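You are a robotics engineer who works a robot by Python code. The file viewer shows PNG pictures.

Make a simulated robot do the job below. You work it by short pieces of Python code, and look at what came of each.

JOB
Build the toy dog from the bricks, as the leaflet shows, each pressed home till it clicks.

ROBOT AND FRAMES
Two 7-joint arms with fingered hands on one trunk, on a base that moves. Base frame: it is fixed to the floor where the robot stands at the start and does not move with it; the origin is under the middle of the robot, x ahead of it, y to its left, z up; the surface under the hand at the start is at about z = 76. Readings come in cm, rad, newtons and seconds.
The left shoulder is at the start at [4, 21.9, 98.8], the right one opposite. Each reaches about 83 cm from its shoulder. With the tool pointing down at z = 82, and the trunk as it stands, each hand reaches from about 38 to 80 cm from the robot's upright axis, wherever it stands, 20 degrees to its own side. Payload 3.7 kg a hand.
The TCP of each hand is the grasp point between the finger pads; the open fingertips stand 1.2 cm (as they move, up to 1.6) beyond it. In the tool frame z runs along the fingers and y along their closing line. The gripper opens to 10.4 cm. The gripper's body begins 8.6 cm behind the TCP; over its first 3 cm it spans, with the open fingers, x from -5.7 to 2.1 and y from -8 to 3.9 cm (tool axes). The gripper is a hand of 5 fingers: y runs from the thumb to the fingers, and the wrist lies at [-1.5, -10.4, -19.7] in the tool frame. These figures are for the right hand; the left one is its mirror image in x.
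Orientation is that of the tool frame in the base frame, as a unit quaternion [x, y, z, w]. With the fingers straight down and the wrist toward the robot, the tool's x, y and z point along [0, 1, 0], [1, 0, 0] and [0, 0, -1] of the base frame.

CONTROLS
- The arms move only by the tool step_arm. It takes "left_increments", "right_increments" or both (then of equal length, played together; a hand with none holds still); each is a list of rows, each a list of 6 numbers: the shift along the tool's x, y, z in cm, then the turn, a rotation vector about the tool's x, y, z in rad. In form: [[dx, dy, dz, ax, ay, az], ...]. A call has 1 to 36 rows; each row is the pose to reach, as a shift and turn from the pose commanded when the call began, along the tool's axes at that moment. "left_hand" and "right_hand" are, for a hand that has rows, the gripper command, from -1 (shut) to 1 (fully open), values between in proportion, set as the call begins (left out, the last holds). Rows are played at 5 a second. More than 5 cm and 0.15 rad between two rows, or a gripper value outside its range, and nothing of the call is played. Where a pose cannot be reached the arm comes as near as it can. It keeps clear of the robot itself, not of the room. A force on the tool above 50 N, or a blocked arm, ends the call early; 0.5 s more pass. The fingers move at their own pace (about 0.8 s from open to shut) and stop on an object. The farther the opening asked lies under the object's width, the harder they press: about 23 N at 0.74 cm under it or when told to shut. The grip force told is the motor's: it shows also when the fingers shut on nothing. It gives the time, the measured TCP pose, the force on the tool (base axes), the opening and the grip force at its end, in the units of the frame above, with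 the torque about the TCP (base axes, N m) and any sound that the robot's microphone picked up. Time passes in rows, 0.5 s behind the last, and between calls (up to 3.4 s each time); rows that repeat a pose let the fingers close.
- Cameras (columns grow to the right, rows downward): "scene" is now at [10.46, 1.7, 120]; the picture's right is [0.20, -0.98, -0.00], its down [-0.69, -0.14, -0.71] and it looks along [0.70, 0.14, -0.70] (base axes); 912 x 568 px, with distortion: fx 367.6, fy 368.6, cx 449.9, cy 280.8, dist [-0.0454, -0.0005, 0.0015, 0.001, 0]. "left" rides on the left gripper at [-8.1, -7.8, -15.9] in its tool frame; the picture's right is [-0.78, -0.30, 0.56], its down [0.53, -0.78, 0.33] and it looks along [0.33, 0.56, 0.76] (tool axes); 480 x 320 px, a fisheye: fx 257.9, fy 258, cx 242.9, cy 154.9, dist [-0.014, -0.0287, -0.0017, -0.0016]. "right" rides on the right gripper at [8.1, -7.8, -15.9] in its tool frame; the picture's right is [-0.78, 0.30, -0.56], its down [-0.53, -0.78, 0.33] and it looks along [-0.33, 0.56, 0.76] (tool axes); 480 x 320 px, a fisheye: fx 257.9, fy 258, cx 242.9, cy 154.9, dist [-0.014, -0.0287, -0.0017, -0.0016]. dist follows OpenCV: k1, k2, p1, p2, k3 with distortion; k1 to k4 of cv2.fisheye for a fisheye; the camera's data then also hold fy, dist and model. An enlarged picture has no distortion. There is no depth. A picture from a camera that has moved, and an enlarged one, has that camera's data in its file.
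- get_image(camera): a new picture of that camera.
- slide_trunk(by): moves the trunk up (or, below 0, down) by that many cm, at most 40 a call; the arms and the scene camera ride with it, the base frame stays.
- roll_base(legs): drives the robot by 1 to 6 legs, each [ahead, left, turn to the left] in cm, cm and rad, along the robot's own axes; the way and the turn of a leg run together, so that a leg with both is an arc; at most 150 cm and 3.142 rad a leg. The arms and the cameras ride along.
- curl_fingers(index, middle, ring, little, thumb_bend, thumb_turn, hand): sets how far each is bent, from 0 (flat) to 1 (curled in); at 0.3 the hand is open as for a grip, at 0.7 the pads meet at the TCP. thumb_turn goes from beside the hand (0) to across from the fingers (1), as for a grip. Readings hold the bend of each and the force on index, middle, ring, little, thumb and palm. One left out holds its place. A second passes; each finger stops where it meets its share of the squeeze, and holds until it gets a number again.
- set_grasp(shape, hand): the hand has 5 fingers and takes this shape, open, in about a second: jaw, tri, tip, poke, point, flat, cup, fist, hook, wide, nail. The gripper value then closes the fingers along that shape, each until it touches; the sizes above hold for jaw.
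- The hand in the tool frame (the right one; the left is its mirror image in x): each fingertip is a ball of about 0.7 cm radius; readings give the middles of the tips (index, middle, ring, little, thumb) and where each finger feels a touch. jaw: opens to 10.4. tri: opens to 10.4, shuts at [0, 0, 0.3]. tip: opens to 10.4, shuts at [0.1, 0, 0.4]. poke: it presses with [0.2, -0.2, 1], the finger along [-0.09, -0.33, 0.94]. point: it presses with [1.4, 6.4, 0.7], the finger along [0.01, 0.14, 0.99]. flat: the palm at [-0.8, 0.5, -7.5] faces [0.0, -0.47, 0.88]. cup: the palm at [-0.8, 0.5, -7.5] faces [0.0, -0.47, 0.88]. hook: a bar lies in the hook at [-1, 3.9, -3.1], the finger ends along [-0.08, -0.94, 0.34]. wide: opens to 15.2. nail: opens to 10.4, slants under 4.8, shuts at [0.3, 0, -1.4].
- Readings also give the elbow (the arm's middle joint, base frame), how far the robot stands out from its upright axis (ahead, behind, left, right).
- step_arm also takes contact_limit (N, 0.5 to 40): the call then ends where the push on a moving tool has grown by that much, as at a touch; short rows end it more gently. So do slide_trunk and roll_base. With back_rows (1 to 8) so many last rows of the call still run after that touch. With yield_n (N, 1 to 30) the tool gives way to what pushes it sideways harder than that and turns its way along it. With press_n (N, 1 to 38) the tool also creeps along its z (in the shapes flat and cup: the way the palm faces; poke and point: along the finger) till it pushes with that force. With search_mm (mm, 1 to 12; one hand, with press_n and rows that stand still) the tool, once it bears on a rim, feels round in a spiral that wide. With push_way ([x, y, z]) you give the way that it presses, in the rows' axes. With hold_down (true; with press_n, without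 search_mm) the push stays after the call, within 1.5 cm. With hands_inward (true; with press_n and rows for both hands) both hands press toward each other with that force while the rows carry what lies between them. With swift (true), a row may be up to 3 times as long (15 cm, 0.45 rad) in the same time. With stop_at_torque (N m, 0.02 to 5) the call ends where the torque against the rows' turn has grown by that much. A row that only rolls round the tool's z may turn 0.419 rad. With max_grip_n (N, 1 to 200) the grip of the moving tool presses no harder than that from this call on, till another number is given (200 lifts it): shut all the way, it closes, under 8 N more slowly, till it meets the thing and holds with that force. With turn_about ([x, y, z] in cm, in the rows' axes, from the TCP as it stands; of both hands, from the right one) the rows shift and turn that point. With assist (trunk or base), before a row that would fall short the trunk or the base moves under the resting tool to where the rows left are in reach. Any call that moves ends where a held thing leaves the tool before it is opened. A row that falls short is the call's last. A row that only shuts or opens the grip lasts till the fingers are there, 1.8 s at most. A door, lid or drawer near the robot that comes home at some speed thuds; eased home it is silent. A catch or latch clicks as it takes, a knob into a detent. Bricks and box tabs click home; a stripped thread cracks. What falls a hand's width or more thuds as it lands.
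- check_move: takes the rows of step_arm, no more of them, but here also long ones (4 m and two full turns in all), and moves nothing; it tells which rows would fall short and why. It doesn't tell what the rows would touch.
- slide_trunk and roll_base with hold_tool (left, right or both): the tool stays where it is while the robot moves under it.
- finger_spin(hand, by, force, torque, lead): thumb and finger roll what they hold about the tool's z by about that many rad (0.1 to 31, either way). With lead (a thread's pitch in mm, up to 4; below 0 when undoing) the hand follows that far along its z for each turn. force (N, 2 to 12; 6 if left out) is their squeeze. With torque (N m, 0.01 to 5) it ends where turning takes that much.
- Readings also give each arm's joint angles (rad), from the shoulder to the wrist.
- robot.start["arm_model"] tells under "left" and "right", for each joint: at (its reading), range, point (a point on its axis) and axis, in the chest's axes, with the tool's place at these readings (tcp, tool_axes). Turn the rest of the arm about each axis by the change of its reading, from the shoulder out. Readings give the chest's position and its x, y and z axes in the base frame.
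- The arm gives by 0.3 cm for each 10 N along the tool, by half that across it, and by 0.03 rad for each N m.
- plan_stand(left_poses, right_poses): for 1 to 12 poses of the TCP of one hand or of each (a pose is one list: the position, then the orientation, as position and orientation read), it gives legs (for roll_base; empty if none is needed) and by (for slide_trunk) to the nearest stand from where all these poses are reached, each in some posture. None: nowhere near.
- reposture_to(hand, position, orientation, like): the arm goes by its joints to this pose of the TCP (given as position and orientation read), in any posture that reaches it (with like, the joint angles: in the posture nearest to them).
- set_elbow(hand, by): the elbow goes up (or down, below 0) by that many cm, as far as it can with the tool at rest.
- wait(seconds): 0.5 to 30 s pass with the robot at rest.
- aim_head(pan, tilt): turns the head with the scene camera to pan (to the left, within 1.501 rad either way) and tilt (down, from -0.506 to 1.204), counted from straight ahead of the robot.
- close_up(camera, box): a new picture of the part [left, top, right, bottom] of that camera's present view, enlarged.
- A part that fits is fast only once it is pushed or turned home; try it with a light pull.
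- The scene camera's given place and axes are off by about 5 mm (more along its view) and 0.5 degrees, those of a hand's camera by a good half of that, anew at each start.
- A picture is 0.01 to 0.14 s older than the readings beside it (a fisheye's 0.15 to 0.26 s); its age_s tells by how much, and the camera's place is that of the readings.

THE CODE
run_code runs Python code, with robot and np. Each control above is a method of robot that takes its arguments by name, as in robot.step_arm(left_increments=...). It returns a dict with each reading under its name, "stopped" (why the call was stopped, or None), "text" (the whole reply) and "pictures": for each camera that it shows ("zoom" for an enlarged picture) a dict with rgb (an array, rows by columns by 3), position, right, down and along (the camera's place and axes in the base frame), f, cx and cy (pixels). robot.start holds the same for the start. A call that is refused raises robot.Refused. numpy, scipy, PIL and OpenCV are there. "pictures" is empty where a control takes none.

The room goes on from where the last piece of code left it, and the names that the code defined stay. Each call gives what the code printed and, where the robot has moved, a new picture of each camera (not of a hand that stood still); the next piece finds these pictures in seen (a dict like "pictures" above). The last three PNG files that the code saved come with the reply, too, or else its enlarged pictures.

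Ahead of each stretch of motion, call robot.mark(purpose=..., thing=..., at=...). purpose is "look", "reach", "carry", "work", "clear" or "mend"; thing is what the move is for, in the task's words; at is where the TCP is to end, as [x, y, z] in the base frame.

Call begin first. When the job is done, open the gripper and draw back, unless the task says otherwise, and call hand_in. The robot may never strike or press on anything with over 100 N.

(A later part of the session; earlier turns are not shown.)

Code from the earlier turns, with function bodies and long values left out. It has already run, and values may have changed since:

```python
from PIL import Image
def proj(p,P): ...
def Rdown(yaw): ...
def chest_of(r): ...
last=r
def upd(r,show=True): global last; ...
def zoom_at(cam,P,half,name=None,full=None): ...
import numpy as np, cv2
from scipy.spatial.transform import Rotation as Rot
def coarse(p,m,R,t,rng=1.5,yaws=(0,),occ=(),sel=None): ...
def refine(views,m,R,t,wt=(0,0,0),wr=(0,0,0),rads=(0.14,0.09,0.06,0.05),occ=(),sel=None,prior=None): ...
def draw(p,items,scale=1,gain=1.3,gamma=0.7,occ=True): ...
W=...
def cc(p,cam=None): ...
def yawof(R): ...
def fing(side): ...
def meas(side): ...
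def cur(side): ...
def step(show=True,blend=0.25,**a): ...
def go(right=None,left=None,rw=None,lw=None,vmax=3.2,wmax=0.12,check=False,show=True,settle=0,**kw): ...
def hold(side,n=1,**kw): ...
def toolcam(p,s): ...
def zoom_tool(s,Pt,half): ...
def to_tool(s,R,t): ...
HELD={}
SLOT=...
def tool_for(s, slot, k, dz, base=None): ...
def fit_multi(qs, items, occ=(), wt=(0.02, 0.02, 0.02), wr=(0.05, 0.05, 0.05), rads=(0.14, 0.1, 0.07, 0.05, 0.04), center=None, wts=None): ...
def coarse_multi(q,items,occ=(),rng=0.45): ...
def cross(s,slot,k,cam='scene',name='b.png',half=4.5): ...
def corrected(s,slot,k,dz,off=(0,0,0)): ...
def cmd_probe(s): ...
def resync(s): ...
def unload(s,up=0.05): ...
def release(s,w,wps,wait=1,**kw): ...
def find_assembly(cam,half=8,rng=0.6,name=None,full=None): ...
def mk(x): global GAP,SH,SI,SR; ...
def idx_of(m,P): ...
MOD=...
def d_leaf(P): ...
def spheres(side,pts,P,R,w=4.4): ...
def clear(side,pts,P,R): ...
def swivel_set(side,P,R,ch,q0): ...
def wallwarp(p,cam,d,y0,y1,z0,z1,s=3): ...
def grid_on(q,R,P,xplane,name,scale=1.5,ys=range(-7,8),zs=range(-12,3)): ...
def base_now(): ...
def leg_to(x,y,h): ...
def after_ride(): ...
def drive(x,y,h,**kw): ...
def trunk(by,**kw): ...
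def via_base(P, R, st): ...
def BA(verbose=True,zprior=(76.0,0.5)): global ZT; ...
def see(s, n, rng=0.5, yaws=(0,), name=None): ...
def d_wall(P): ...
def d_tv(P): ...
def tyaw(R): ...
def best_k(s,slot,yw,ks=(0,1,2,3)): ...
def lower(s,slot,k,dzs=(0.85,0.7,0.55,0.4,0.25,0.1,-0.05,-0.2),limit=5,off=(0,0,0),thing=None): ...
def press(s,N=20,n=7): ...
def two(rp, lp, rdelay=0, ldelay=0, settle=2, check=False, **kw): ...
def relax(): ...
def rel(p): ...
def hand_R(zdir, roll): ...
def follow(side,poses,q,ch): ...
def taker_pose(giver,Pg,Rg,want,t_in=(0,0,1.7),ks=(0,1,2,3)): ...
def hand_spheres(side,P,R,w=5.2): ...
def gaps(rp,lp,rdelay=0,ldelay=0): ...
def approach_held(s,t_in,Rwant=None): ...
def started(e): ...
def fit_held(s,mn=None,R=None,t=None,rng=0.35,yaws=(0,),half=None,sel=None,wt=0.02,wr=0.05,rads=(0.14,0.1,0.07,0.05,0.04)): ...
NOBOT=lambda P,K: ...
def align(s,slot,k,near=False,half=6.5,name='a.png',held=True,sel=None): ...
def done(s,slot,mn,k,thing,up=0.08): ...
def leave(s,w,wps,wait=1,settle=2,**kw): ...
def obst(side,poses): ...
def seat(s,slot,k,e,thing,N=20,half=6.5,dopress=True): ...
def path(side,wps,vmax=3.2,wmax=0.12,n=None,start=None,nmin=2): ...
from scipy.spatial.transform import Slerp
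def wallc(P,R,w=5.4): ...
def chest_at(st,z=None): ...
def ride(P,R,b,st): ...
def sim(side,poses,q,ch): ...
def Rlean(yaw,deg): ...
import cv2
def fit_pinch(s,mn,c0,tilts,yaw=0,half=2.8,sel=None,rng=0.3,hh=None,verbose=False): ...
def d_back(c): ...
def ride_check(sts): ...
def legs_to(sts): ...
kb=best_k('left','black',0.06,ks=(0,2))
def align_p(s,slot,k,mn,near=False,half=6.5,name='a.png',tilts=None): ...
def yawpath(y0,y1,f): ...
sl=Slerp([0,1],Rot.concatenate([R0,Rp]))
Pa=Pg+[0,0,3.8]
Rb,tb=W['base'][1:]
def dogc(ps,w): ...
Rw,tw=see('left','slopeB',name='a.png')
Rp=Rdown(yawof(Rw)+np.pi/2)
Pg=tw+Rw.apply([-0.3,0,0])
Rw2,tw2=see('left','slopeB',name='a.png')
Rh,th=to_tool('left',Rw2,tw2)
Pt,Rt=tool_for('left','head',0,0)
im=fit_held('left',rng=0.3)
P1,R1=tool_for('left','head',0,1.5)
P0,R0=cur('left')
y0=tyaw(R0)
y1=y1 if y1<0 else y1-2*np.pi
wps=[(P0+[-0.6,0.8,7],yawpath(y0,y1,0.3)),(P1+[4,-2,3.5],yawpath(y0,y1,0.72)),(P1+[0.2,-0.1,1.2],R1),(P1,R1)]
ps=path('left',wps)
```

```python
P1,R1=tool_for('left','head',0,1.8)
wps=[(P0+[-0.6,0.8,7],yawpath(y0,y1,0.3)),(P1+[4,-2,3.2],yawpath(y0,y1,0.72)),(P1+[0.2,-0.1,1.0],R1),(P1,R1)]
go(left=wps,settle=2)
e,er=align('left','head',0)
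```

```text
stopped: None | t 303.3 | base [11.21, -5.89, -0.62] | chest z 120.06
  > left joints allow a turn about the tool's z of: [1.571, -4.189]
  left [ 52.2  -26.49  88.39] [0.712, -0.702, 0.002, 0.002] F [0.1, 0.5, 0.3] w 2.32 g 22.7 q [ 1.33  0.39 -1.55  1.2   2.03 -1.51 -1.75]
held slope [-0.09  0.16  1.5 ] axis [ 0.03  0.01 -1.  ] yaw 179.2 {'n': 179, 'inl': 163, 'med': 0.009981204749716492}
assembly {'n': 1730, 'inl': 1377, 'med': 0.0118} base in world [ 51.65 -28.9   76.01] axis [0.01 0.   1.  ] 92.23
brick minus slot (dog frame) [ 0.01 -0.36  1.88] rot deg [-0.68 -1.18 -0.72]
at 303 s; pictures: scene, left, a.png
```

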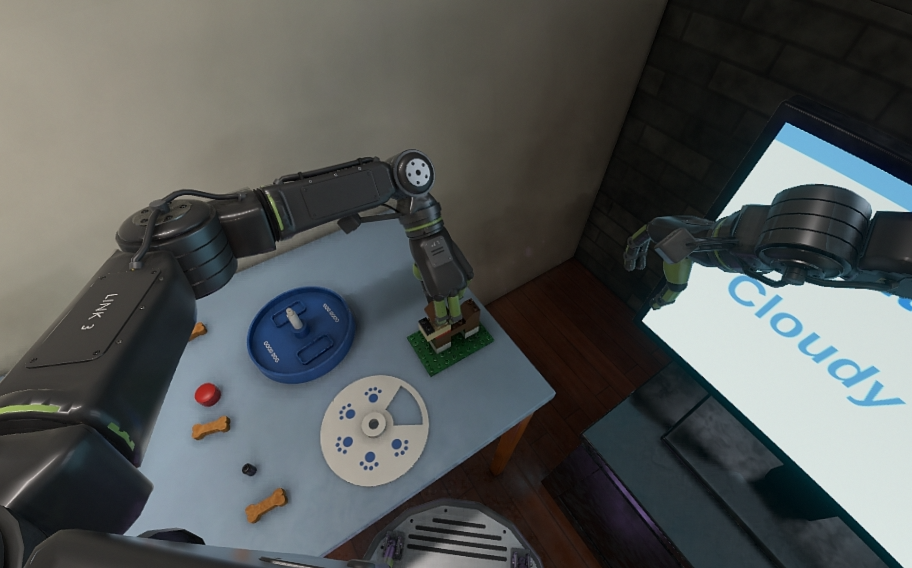

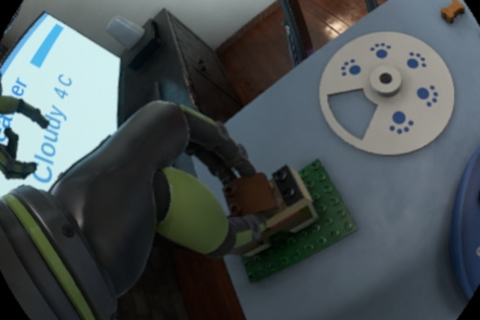

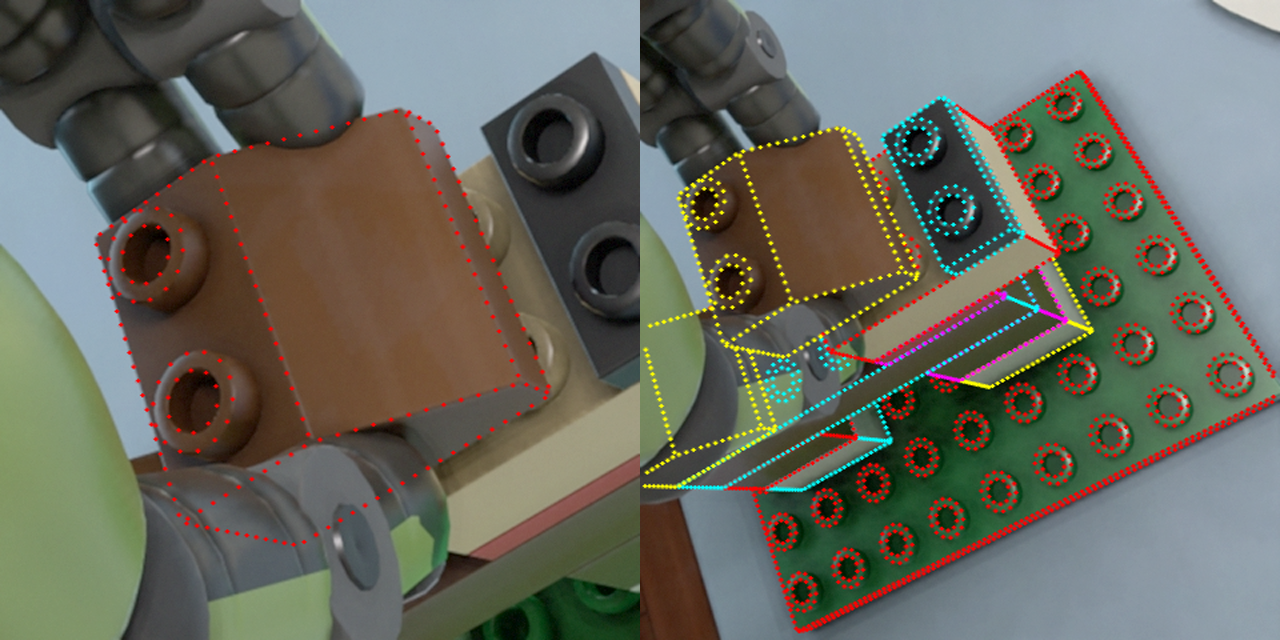

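```python
P,R=corrected('left','head',0,0.92,off=(-0.08,0.15*e[1],0));go(left=[(P,R)],settle=2)
e,er=align('left','head',0)
```

```text
stopped: None | t 304.2 | base [11.21, -5.89, -0.62] | chest z 120.05
  > left joints allow a turn about the tool's z of: [1.571, -4.189]
  left [ 51.68 -26.48  87.49] [0.715, -0.699, 0.004, 0.015] F [0.1, 0.3, 0.6] w 2.32 g 23.2 q [ 1.3   0.4  -1.54  1.22  2.03 -1.49 -1.77]
held slope [-0.13  0.1   1.42] axis [ 0.02  0.01 -1.  ] yaw 178.7 {'n': 189, 'inl': 169, 'med': 0.011887677960743573}
assembly {'n': 1782, 'inl': 1365, 'med': 0.0124} base in world [ 51.71 -28.84  75.96] axis [ 0. -0.  1.] 92.39
brick minus slot (dog frame) [-0.01 -0.06  1.08] rot deg [-0.03  0.72  0.34]
at 304 s; pictures: scene, left, a.png
```

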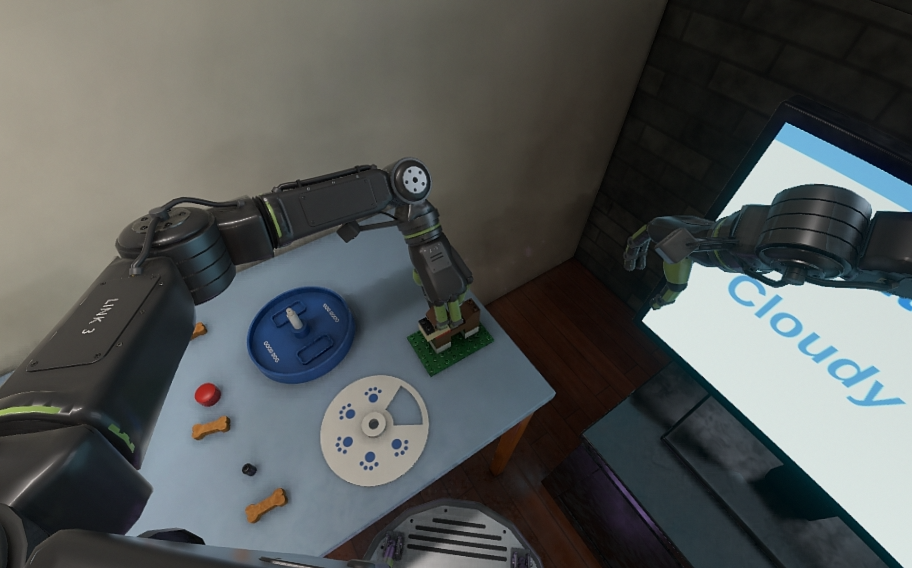

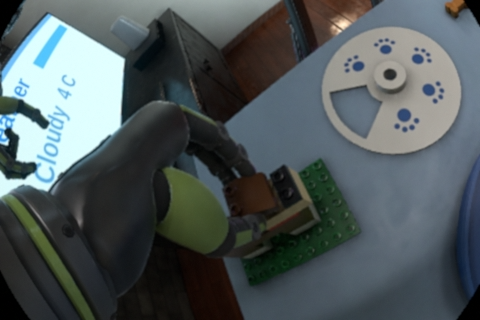

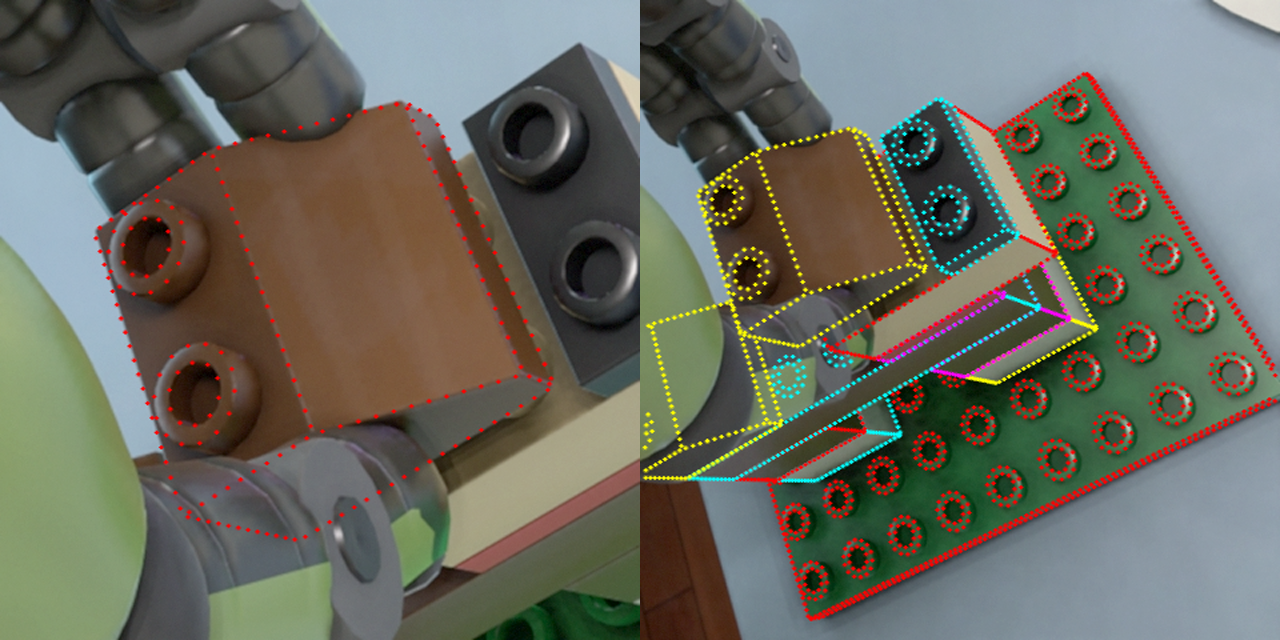

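```python
mn,Rh,th=HELD['left'];HELD['left']=(mn,Rh,np.array([-0.11,0.135,1.46]))
lower('left','head',0,dzs=(0.9,0.75,0.6,0.45,0.3,0.15,0.0,-0.15,-0.3),limit=4,off=(-0.06,0,0),thing='brown slope (head)')
e,er=align('left','head',0,near=True)
if started(e):
    press('left',20);e,er=align('left','head',0,near=True,name='b.png')
```

```text
stopped: stopped in row 7 (left hand): the force on the tool changed by as much as was asked; the commanded pose now lies on the row's line, as far along as the tool got | t 306.1 | base [11.21, -5.89, -0.62] | chest z 120.05
  > left joints allow a turn about the tool's z of: [1.571, -4.189]
  > stopped in row 7 (left hand): the force on the tool changed by as much as was asked; the commanded pose now lies on the row's line, as far along as the tool got
  left [ 51.73 -26.71  86.8 ] [0.715, -0.699, 0.003, 0.011] F [-0.3, -0.1, 1.0] w 2.32 g 23.7 q [ 1.29  0.39 -1.54  1.2   2.02 -1.49 -1.77]
  tips [[-0.85, 1.98, 0.41], [0.83, 1.9, 0.45], [2.44, -0.44, -6.61], [3.69, -0.55, -7.08], [0.07, -2.14, 0.25]] forces [10.2, 11.3, 0.0, 0.1, 21.5, 0.0]
  torque [0.02, -0.04, -0.02]
held slope [-0.1   0.18  1.51] axis [ 0.04 -0.   -1.  ] yaw 179.4 {'n': 149, 'inl': 138, 'med': 0.005859010655446225}
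assembly {'n': 1743, 'inl': 1381, 'med': 0.0121} base in world [ 51.66 -28.76  76.03] axis [ 0. -0.  1.] 92.26
brick minus slot (dog frame) [-0.2   0.11  0.29] rot deg [ 0.58 -1.02 -0.36]
at 306 s; pictures: scene, left, a.png
```

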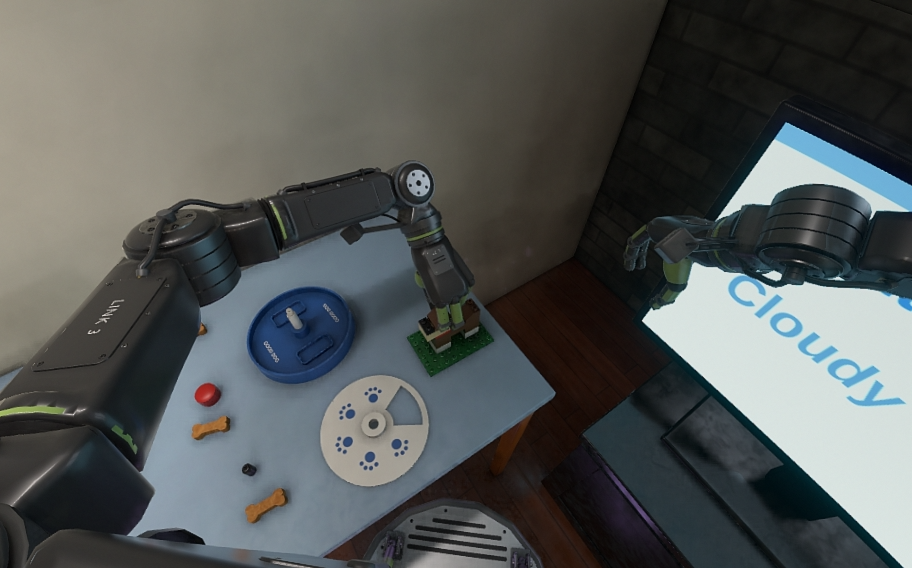

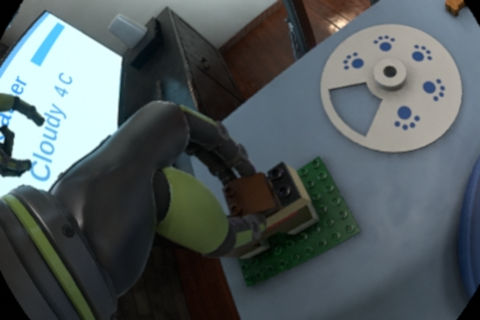

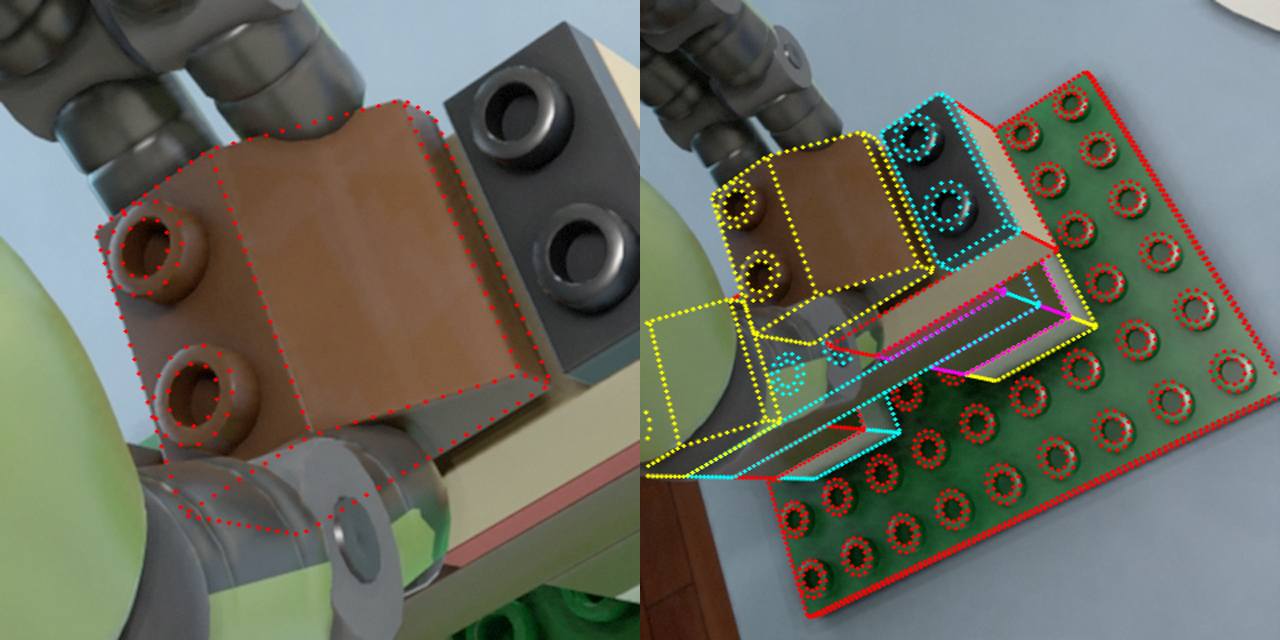

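```python
mn,Rh,th=HELD['left'];HELD['left']=(mn,Rh,np.array([-0.11,0.15,1.47]))
lower('left','head',0,dzs=(0.5,0.5,0.45,0.35,0.22,0.1,-0.02,-0.15),limit=4,off=(-0.04,0.01,0))
e,er=align('left','head',0,near=True)
if started(e):
    press('left',20);e,er=align('left','head',0,near=True,name='b.png')
```

```text
stopped: stopped in row 8 (left hand): the force on the tool changed by as much as was asked; the commanded pose now lies on the row's line, as far along as the tool got | t 308.1 | base [11.21, -5.89, -0.62] | chest z 120.05
  > left joints allow a turn about the tool's z of: [1.571, -4.189]
  > stopped in row 8 (left hand): the force on the tool changed by as much as was asked; the commanded pose now lies on the row's line, as far along as the tool got
  left [ 51.7  -26.42  86.77] [0.714, -0.7, 0.007, 0.013] F [-0.1, -0.3, 0.0] w 2.32 g 22.8 q [ 1.29  0.41 -1.54  1.22  2.01 -1.48 -1.76]
  tips [[-0.95, 1.9, 0.32], [0.83, 1.9, 0.45], [2.44, -0.44, -6.61], [3.69, -0.55, -7.08], [0.03, -2.08, 0.28]] forces [11.1, 10.9, 0.0, 0.1, 22.0, 0.0]
  torque [-0.03, -0.03, 0.0]
held slope [-0.12  0.14  1.46] axis [ 0.04  0.   -1.  ] yaw 179.3 {'n': 149, 'inl': 143, 'med': 0.007028721413179428}
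assembly {'n': 1719, 'inl': 1366, 'med': 0.012} base in world [ 51.67 -28.72  76.12] axis [ 0. -0.  1.] 92.1
brick minus slot (dog frame) [0.   0.03 0.3 ] rot deg [ 0.12 -0.14 -0.24]
stopped: None | t 309.9 | base [11.21, -5.89, -0.62] | chest z 119.96
  > left joints allow a turn about the tool's z of: [1.571, -4.189]
  > heard: click
  left [ 51.69 -26.53  86.26] [0.716, -0.698, 0.011, 0.017] F [-0.3, 2.6, 18.4] w 2.59 g 23.4 q [ 1.28  0.4  -1.53  1.21  2.   -1.47 -1.78]
  tips [[-0.95, 1.9, 0.32], [0.76, 1.91, 0.44], [2.44, -0.44, -6.61], [3.69, -0.55, -7.08], [-0.02, -2.05, 0.21]] forces [11.2, 14.8, 0.0, 0.0, 25.6, 0.0]
  mean [-0.37, 1.6, 13.92] torque [0.01, 0.05, 0.01]
held slope [-0.2   0.17  1.36] axis [ 0.06 -0.01 -1.  ] yaw -179.0 {'n': 155, 'inl': 143, 'med': 0.005798547509065215}
assembly {'n': 1703, 'inl': 1318, 'med': 0.0127} base in world [ 51.59 -28.71  76.11] axis [ 0.01 -0.    1.  ] 91.1
brick minus slot (dog frame) [-0.06  0.1  -0.14] rot deg [ 1.01 -0.75 -0.66]
at 310 s; pictures: scene, left, a.png, b.png
```

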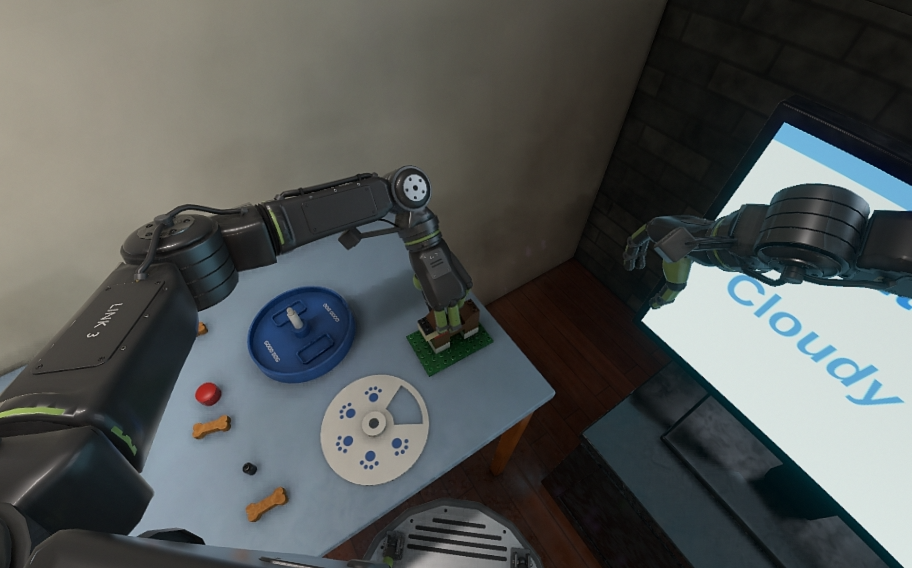

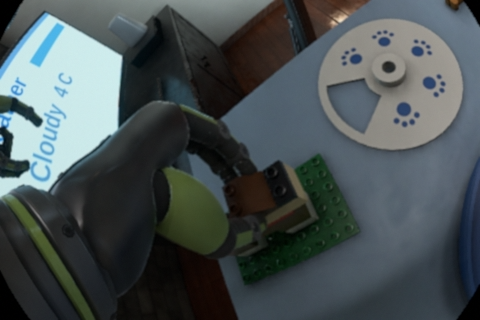

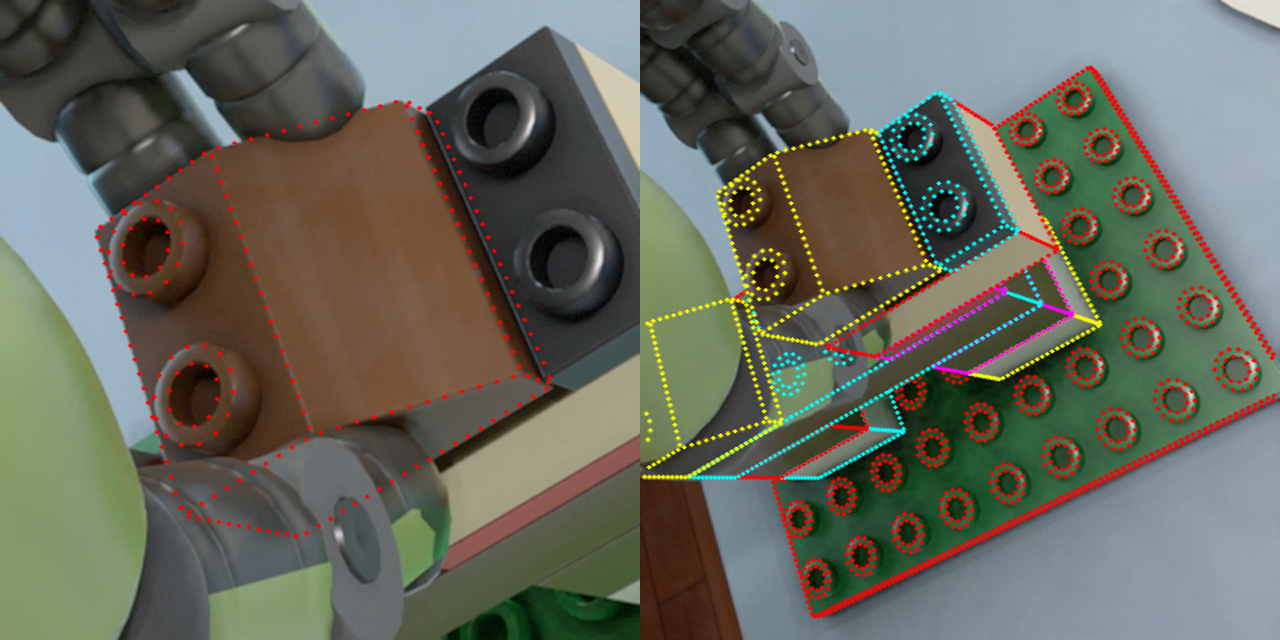

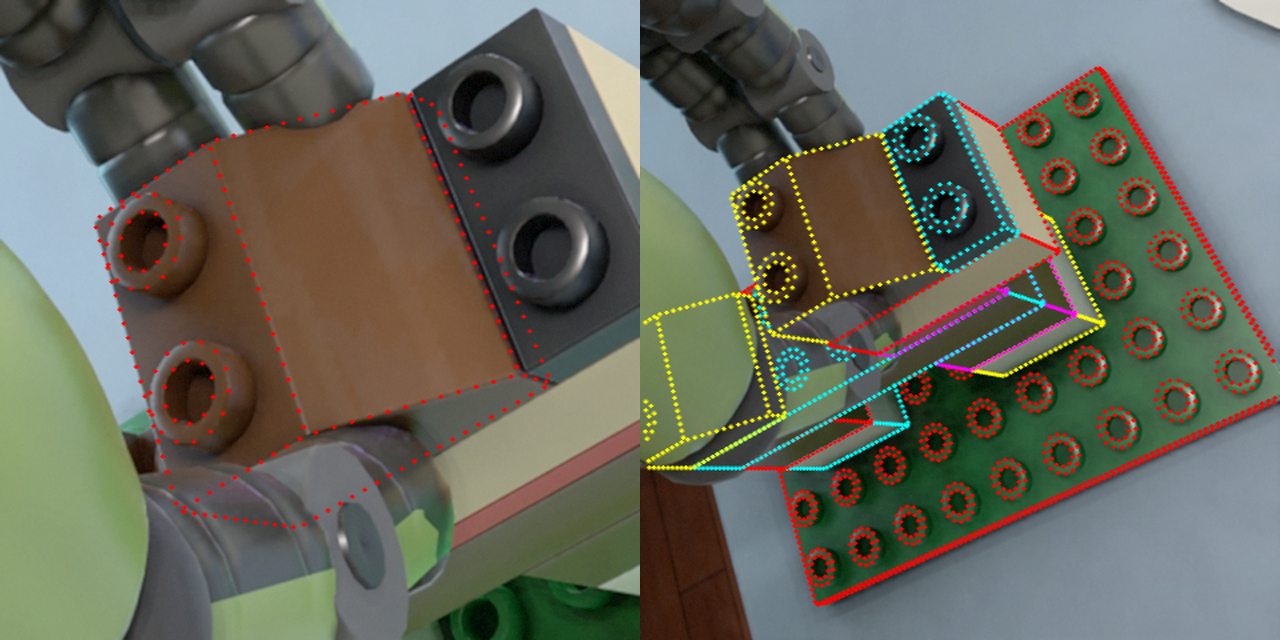

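```python
m=MOD['ear'];print(m.a,m.b,m.h,[a for a in dir(m) if not a.startswith('_')])
Re,te=W['earA'][1:]
q=cc(zoom_at('scene',te+[0,0,1],2.5))
R_,t_,sc=coarse(q,m,Re,te,0.8,(0,));R_,t_,inf=refine([q],m,R_,t_,wt=(.02,.02,3),wr=(8,8,8));print(t_,inf)
Image.fromarray(draw(q,[(m,R_,t_)])).save('a.png');teA=t_.copy()
q0=np.array(last['left_joint angles']);ch=chest_of(last);P0,R0=cur('left')
Rb,tb=W['base'][1:]
for yp in(-110,-90,-70):
    Rp=Rdown(np.radians(yp));Pg=teA+[0,0,1.4];y0=tyaw(R0);y0=y0 if y0<0 else y0-2*np.pi
    wps=[(P0+[0,0,3.5],R0),(P0+[-1,9,6],yawpath(y0,np.radians(yp),0.3)),(Pg+[0.5,-5,9],yawpath(y0,np.radians(yp),0.9)),(Pg+[0,0,3.5],Rp),(Pg,Rp)]
    ps=path('left',wps);q1,o,el=sim('left',ps,q0,ch);print(yp,len(ps),o,el,q1.round(2))
    Rt=Rdown(np.radians(-104));Pt=tb+Rb.apply(SLOT['ear2'])+[0,0,1.4]
    ps=path('left',[(Pg+[0,0,4],Rp),(Pt+[-1,10,3],Rt),(Pt+[0,0,2],Rt),(Pt,Rt)],start=(Pg,Rp));q2,o,el=sim('left',ps,q1,ch);print('   place',len(ps),o,el,q2.round(2),gaps([cur('right')],ps).min())
```

```text
0.77 0.77 1.92 ['D', 'K', 'N', 'P', 'T', 'a', 'b', 'blocked', 'h', 'kind', 'nx', 'ny', 'planes', 'studs']
[46.65 10.98 76.1 ] {'n': 65, 'inl': 59, 'med': 0.009393116512129058}
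-110 17 {'spindle': 14.8, 'leaf': 9.8, 'wall': 26.1, 'tv': 36.1, 'margin': 0.26, 'err': 0.0, 'dq': np.float64(0.18)} [ 44.  37. 120.] [ 1.04  1.69 -2.03  2.05  2.21 -0.43 -1.73]
   place 16 {'spindle': 14.8, 'leaf': 10.5, 'wall': 27.2, 'tv': 35.5, 'margin': 0.22, 'err': 0.0, 'dq': np.float64(0.2)} [ 58.  12. 113.] [ 1.26  0.73 -1.55  1.76  1.43 -0.8  -0.19] 21.8
-90 18 {'spindle': 15.2, 'leaf': 11.0, 'wall': 26.1, 'tv': 36.1, 'margin': 0.18, 'err': 0.0, 'dq': np.float64(0.15)} [ 41.  38. 121.] [ 1.21  1.77 -2.26  2.13  2.11 -0.19 -1.44]
   place 16 {'spindle': 14.8, 'leaf': 11.8, 'wall': 27.0, 'tv': 35.5, 'margin': 0.16, 'err': 0.0, 'dq': np.float64(0.18)} [ 58.  11. 113.] [ 1.3   0.73 -1.6   1.76  1.45 -0.76 -0.19] 21.8
-70 21 {'spindle': 15.6, 'leaf': 13.2, 'wall': 26.1, 'tv': 36.1, 'margin': 0.0, 'err': 0.0, 'dq': np.float64(0.34)} [ 37.  40. 119.] [ 1.51  1.9  -2.57  2.21  0.57 -0.14  0.25]
   place 16 {'spindle': 14.5, 'leaf': 11.0, 'wall': 28.6, 'tv': 35.5, 'margin': 0.09, 'err': 0.0, 'dq': np.float64(0.27)} [ 56.  12. 108.] [ 1.04  0.7  -1.25  1.76  1.32 -0.98 -0.24] 21.8
at 310 s; pictures: a.png
```

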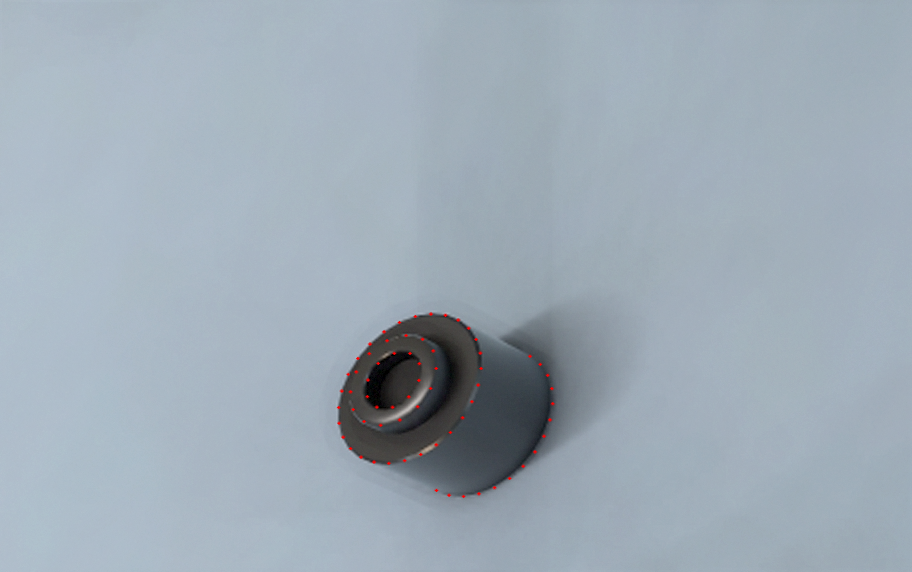

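```python
done('left','head','slope',0,'brown slope (head)')
W['base']=('base',W['base'][1],np.array([W['base'][2][0],W['base'][2][1],76.08]))
W['earA']=('ear',Re,np.array([teA[0],teA[1],76.08]))
yp=-114;Rp=Rdown(np.radians(yp));Pg=W['earA'][2]+[0,0,1.4]
P0,R0=cur('left');y0=tyaw(R0);y0=y0 if y0<0 else y0-2*np.pi
leave('left',4.6,[(P0+[0,0,3.2],R0)],wait=2,settle=0,vmax=1.6)
robot.mark(purpose='reach',thing='black round brick (first ear)',at=Pg.tolist())
P0,R0=cur('left')
wps=[(P0+[-1,9,2.5],yawpath(y0,np.radians(yp),0.3)),(Pg+[0.5,-5,9],yawpath(y0,np.radians(yp),0.9)),(Pg+[0,0,3.6],Rp)]
go(left=wps,lw=3.0,settle=2);fing('left')
def see_ear(s,n,rng=0.6,name='a.png',half=2.4):
    m=MOD['ear'];R,t=to_tool(s,*W[n][1:]);q=toolcam(zoom_tool(s,t+R.apply([0,0,1]),half),s)
    R,t,sc=coarse(q,m,R,t,rng,(0,));R,t,inf=refine([q],m,R,t,wt=(.03,.03,.6),wr=(8,8,8))
    Pc,Rc=cur(s);tw=Pc+Rc.apply(t);print('see',n,tw,'d',tw-W[n][2],'tool',t,inf)
    Image.fromarray(draw(q,[(m,R,t)])).save(name);return Rc*R,tw
Rw,tw=see_ear('left','earA')
Rb_,tb_,_=find_assembly('scene',name='b.png')
```

```text
stopped: None | t 310.5 | base [11.21, -5.89, -0.62] | chest z 119.94
  > left joints allow a turn about the tool's z of: [1.571, -4.189]
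  left [ 51.62 -26.47  86.39] [0.715, -0.699, 0.01, 0.013] F [0.1, -0.3, 1.7] w 2.45 g 23.4 q [ 1.28  0.4  -1.53  1.22  2.   -1.47 -1.77]
stopped: None | t 312.8 | base [11.21, -5.89, -0.62] | chest z 119.95
  > left joints allow a turn about the tool's z of: [1.571, -4.189]
  left [ 51.7  -26.4   89.39] [0.716, -0.698, 0.01, 0.013] F [0.0, -0.4, 0.1] w 4.64 g 0.0 q [ 1.32  0.42 -1.5   1.27  2.01 -1.51 -1.71]
stopped: None | t 316.9 | base [11.21, -5.89, -0.62] | chest z 120.0
  > left joints allow a turn about the tool's z of: [3.316, -0.524]
  left [46.8  10.91 81.28] [0.978, -0.209, 0.0, -0.002] F [-1.3, 0.5, 0.4] w 2.9 g 0.0 q [ 1.    1.78 -1.87  2.13  2.11 -0.57 -1.64]
  tips [[-0.84, 1.99, 0.33], [0.78, 2.23, 0.38], [2.51, -0.64, -5.55], [3.61, -0.84, -6.19], [0.0, -2.37, 0.33]] forces [0.0, 0.1, 0.0, 0.0, 0.0, 0.0]
see earA [46.37 10.77 76.19] d [-0.28 -0.21  0.11] tool [-0.21  0.31  4.94] {'n': 66, 'inl': 35, 'med': 0.02350112598591508}
scene base [ 51.9  -28.63  76.17] 91.15 {'n': 2091, 'inl': 1755, 'med': 0.01}
at 317 s; pictures: scene, left, a.png, b.png
```

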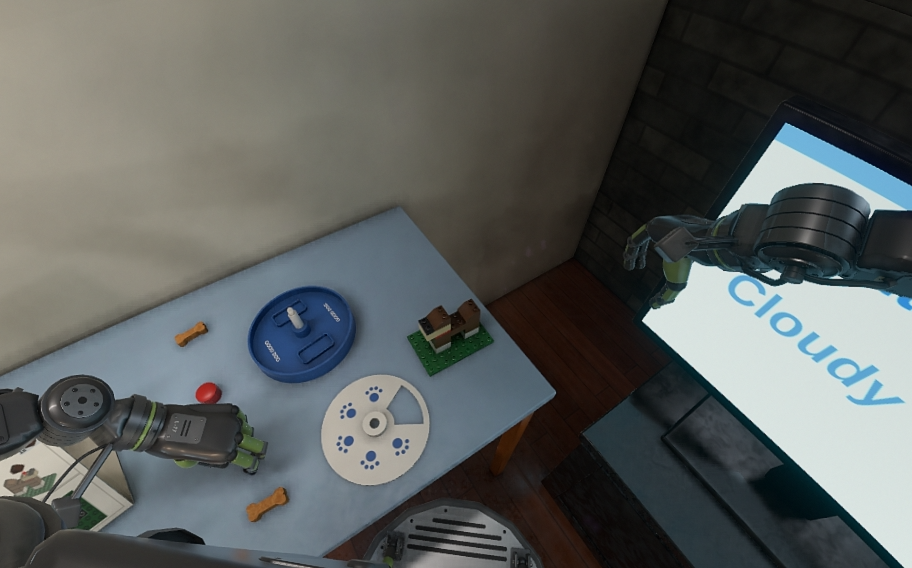

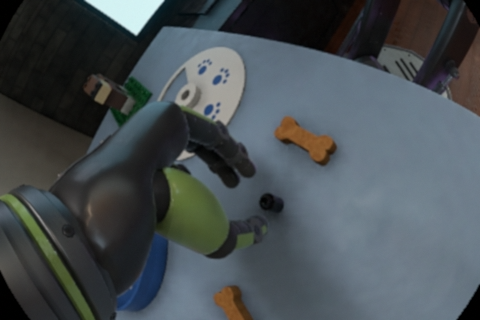

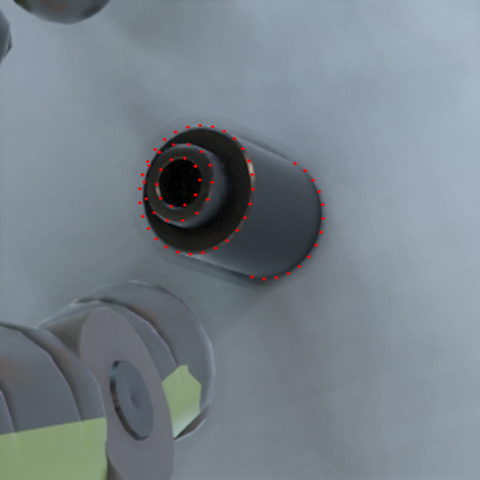

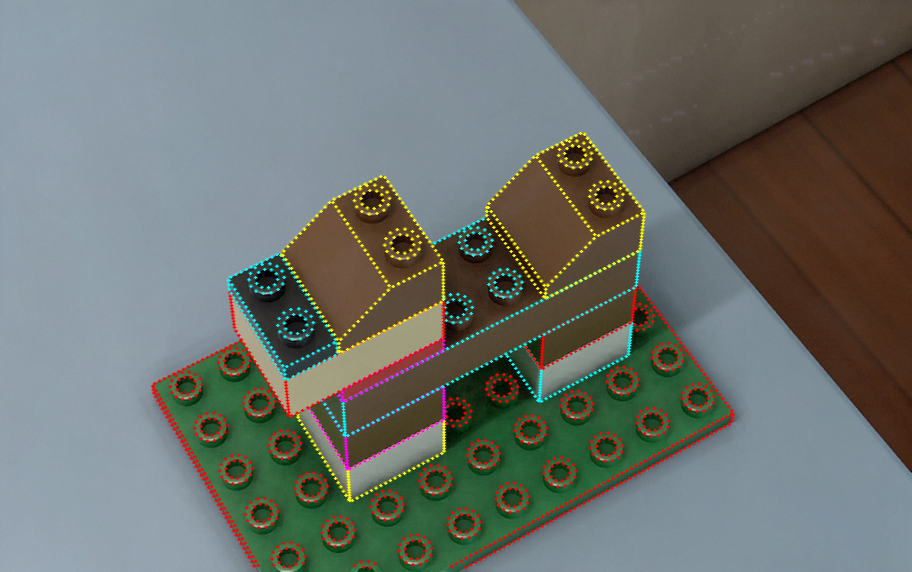

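```python
m=MOD['ear'];print(type(m),m.P.shape)
rr=np.hypot(m.P[:,0],m.P[:,1]);print(sorted(set(zip(np.round(rr,2).tolist(),np.round(m.P[:,2],2).tolist(),[str(x) for x in m.K]))))
print(m.planes if len(m.planes)<4 else len(m.planes),m.studs)
import copy
def ear_variant(r):
    e_=copy.deepcopy(MOD['ear0']);rr=np.hypot(e_.P[:,0],e_.P[:,1]);big=rr>0.7;e_.P[big,:2]*=r/0.77;return e_
MOD.setdefault('ear0',copy.deepcopy(m))
R,t=to_tool('left',*W['earA'][1:]);q=toolcam(zoom_tool('left',t+R.apply([0,0,1]),1.9),'left')
for r_ in(0.71,0.73,0.75,0.77):
    e_=ear_variant(r_);R1,t1,sc=coarse(q,e_,R,t,0.6,(0,));R1,t1,inf=refine([q],e_,R1,t1,wt=(.01,.01,.02),wr=(8,8,8));print(r_,t1,inf)
im=cv2.resize(q['rgb'],None,fx=2,fy=2,interpolation=cv2.INTER_CUBIC);Image.fromarray(np.clip((im/255.)**0.6*255,0,255).astype(np.uint8)).save('a.png')
```

```text
<class 'Model'> (80, 3)
[(0.29, 2.34, '2'), (0.46, 2.34, '1'), (0.77, 0.0, '0'), (0.77, 1.92, '0')]
34 [(0.0, 0.0)]
0.71 [-0.47  0.03  4.33] {'n': 52, 'inl': 42, 'med': 0.006910487830096327}
0.73 [-0.27  0.24  4.8 ] {'n': 52, 'inl': 45, 'med': 0.006534663881185473}
0.75 [-0.13  0.4   5.17] {'n': 57, 'inl': 52, 'med': 0.009269036246491568}
0.77 [-0.03  0.51  5.43] {'n': 66, 'inl': 50, 'med': 0.010209430171682455}
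at 317 s; pictures: a.png
```

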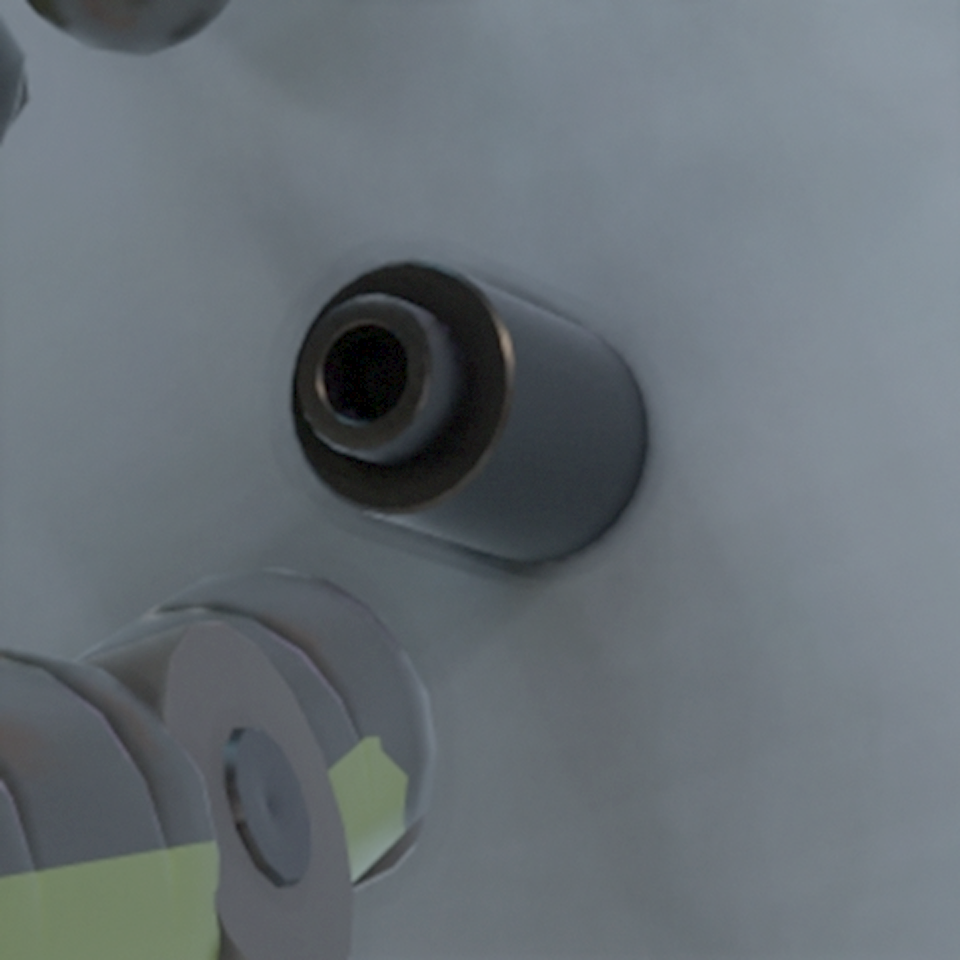

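```python
MOD['ear']=ear_variant(0.745)
Rw,tw=see_ear('left','earA',half=1.9)
W['earA']=('ear',Re,tw)
Pg=tw-Rp.apply([0.05,0.25,1.4]);print(Pg)
go(left=[(Pg+[0,0,2.4],Rp),(Pg,Rp)],vmax=0.9,settle=2,contact_limit=3);fing('left')
Rw,tw=see_ear('left','earA',half=1.9)
def tips_overlay(s,c,half,items=(),name='b.png',idx=(0,1,4)):
    q=toolcam(zoom_tool(s,np.array(c,float),half),s);im=draw(q,list(items)) if items else q['rgb'].copy()
    im=cv2.resize(im,None,fx=2,fy=2,interpolation=cv2.INTER_CUBIC)
    for i in idx:
        c_=np.array(last[s+'_fingertips'][i]);u,v=proj(q,c_)[0];d=np.linalg.norm(c_-q['position'])
        cv2.circle(im,(int(u*2),int(v*2)),int(0.7/d*q['f']*2),(255,255,0),1)
    Image.fromarray(im).save(name)
tips_overlay('left',[0,0,0.4],3.5,[(MOD['ear'],*to_tool('left',Rw,tw))])
```

```text
see earA [46.36 10.81 76.23] d [-0.29 -0.17  0.15] tool [-0.24  0.28  4.9 ] {'n': 52, 'inl': 48, 'med': 0.01104161994058087}
[46.42 11.06 77.63]
stopped: None | t 319.1 | base [11.21, -5.89, -0.62] | chest z 120.0
  > left joints allow a turn about the tool's z of: [3.491, -1.92]
  left [46.44 11.11 77.67] [0.978, -0.209, 0.0, -0.002] F [-0.3, 0.2, 0.7] w 2.9 g 0.1 q [ 0.98  1.69 -1.95  2.06  2.18 -0.48 -1.74]
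  tips [[-0.84, 1.99, 0.33], [0.78, 2.23, 0.38], [2.51, -0.64, -5.55], [3.61, -0.84, -6.19], [0.0, -2.37, 0.33]] forces [0.1, 0.0, 0.1, 0.0, 0.0, 0.1]
see earA [46.51 10.92 76.12] d [ 0.15  0.11 -0.11] tool [0.14 0.1  1.52] {'n': 50, 'inl': 49, 'med': 0.010152745368431238}
at 319 s; pictures: scene, left, a.png, b.png
```

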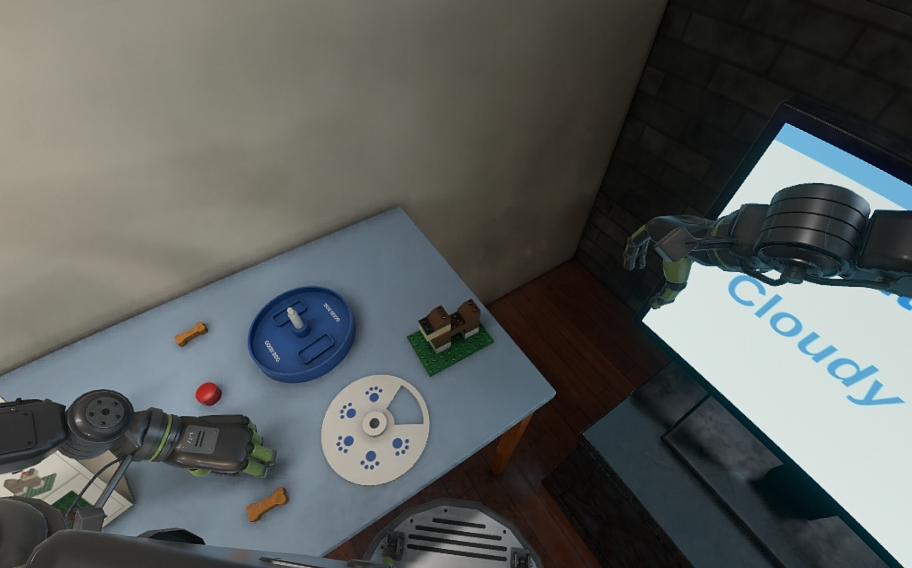

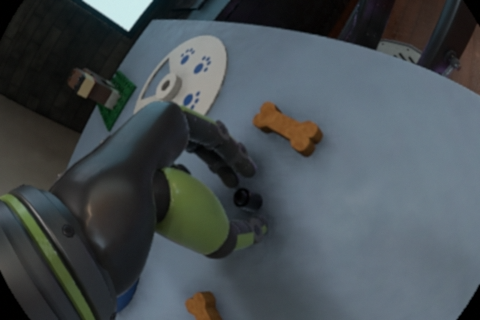

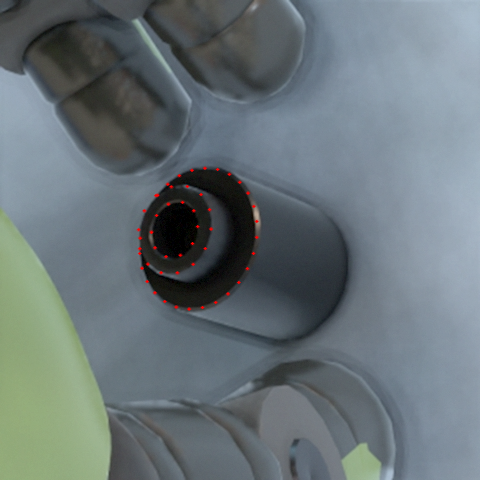

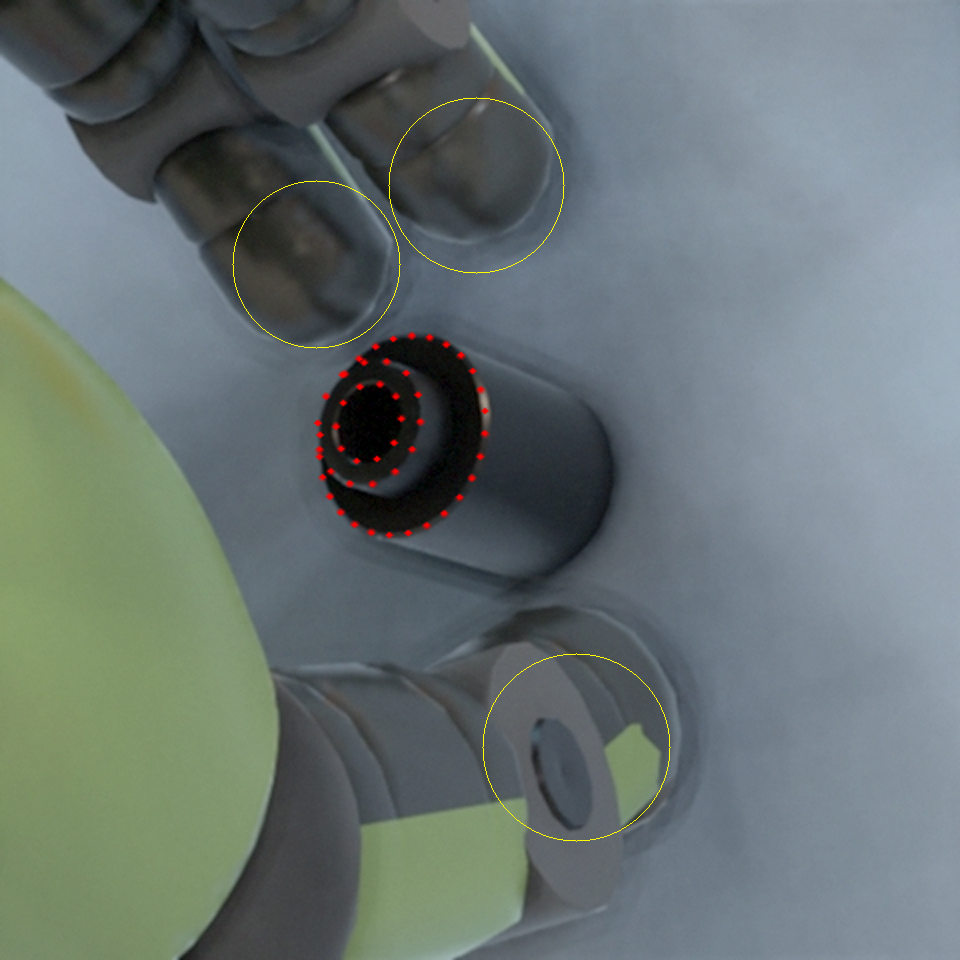

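```python
print(MOD['ear0'].planes[:2],MOD['ear0'].planes[-2:])
step(left_increments=[[0.03,-0.1,0.1,0,0,0]]*6,left_hand=-1,max_grip_n=12);fing('left')
tips_overlay('left',[0,0,0.4],3.0)
```

```text
[([np.float64(1.0), np.float64(0.0), 0], 0.7623), ([np.float64(0.9807852804032304), np.float64(0.19509032201612825), 0], 0.7623)] [([0, 0, 1], 1.92), ([0, 0, -1], 0)]
stopped: None | t 320.7 | base [11.21, -5.89, -0.62] | chest z 120.0
  > left joints allow a turn about the tool's z of: [3.491, -1.92]
  left [46.55 11.15 77.62] [0.978, -0.209, 0.0, -0.002] F [0.1, 0.5, -0.5] w 0.74 g 8.1 q [ 0.98  1.69 -1.96  2.05  2.19 -0.48 -1.76]
  tips [[-0.93, 0.68, 0.51], [0.86, 1.12, 0.31], [2.47, -0.75, -6.07], [3.57, -0.73, -6.6], [-0.1, -1.3, 0.26]] forces [3.1, 5.7, 0.0, 0.0, 7.4, 0.1]
at 321 s; pictures: scene, left, b.png
```

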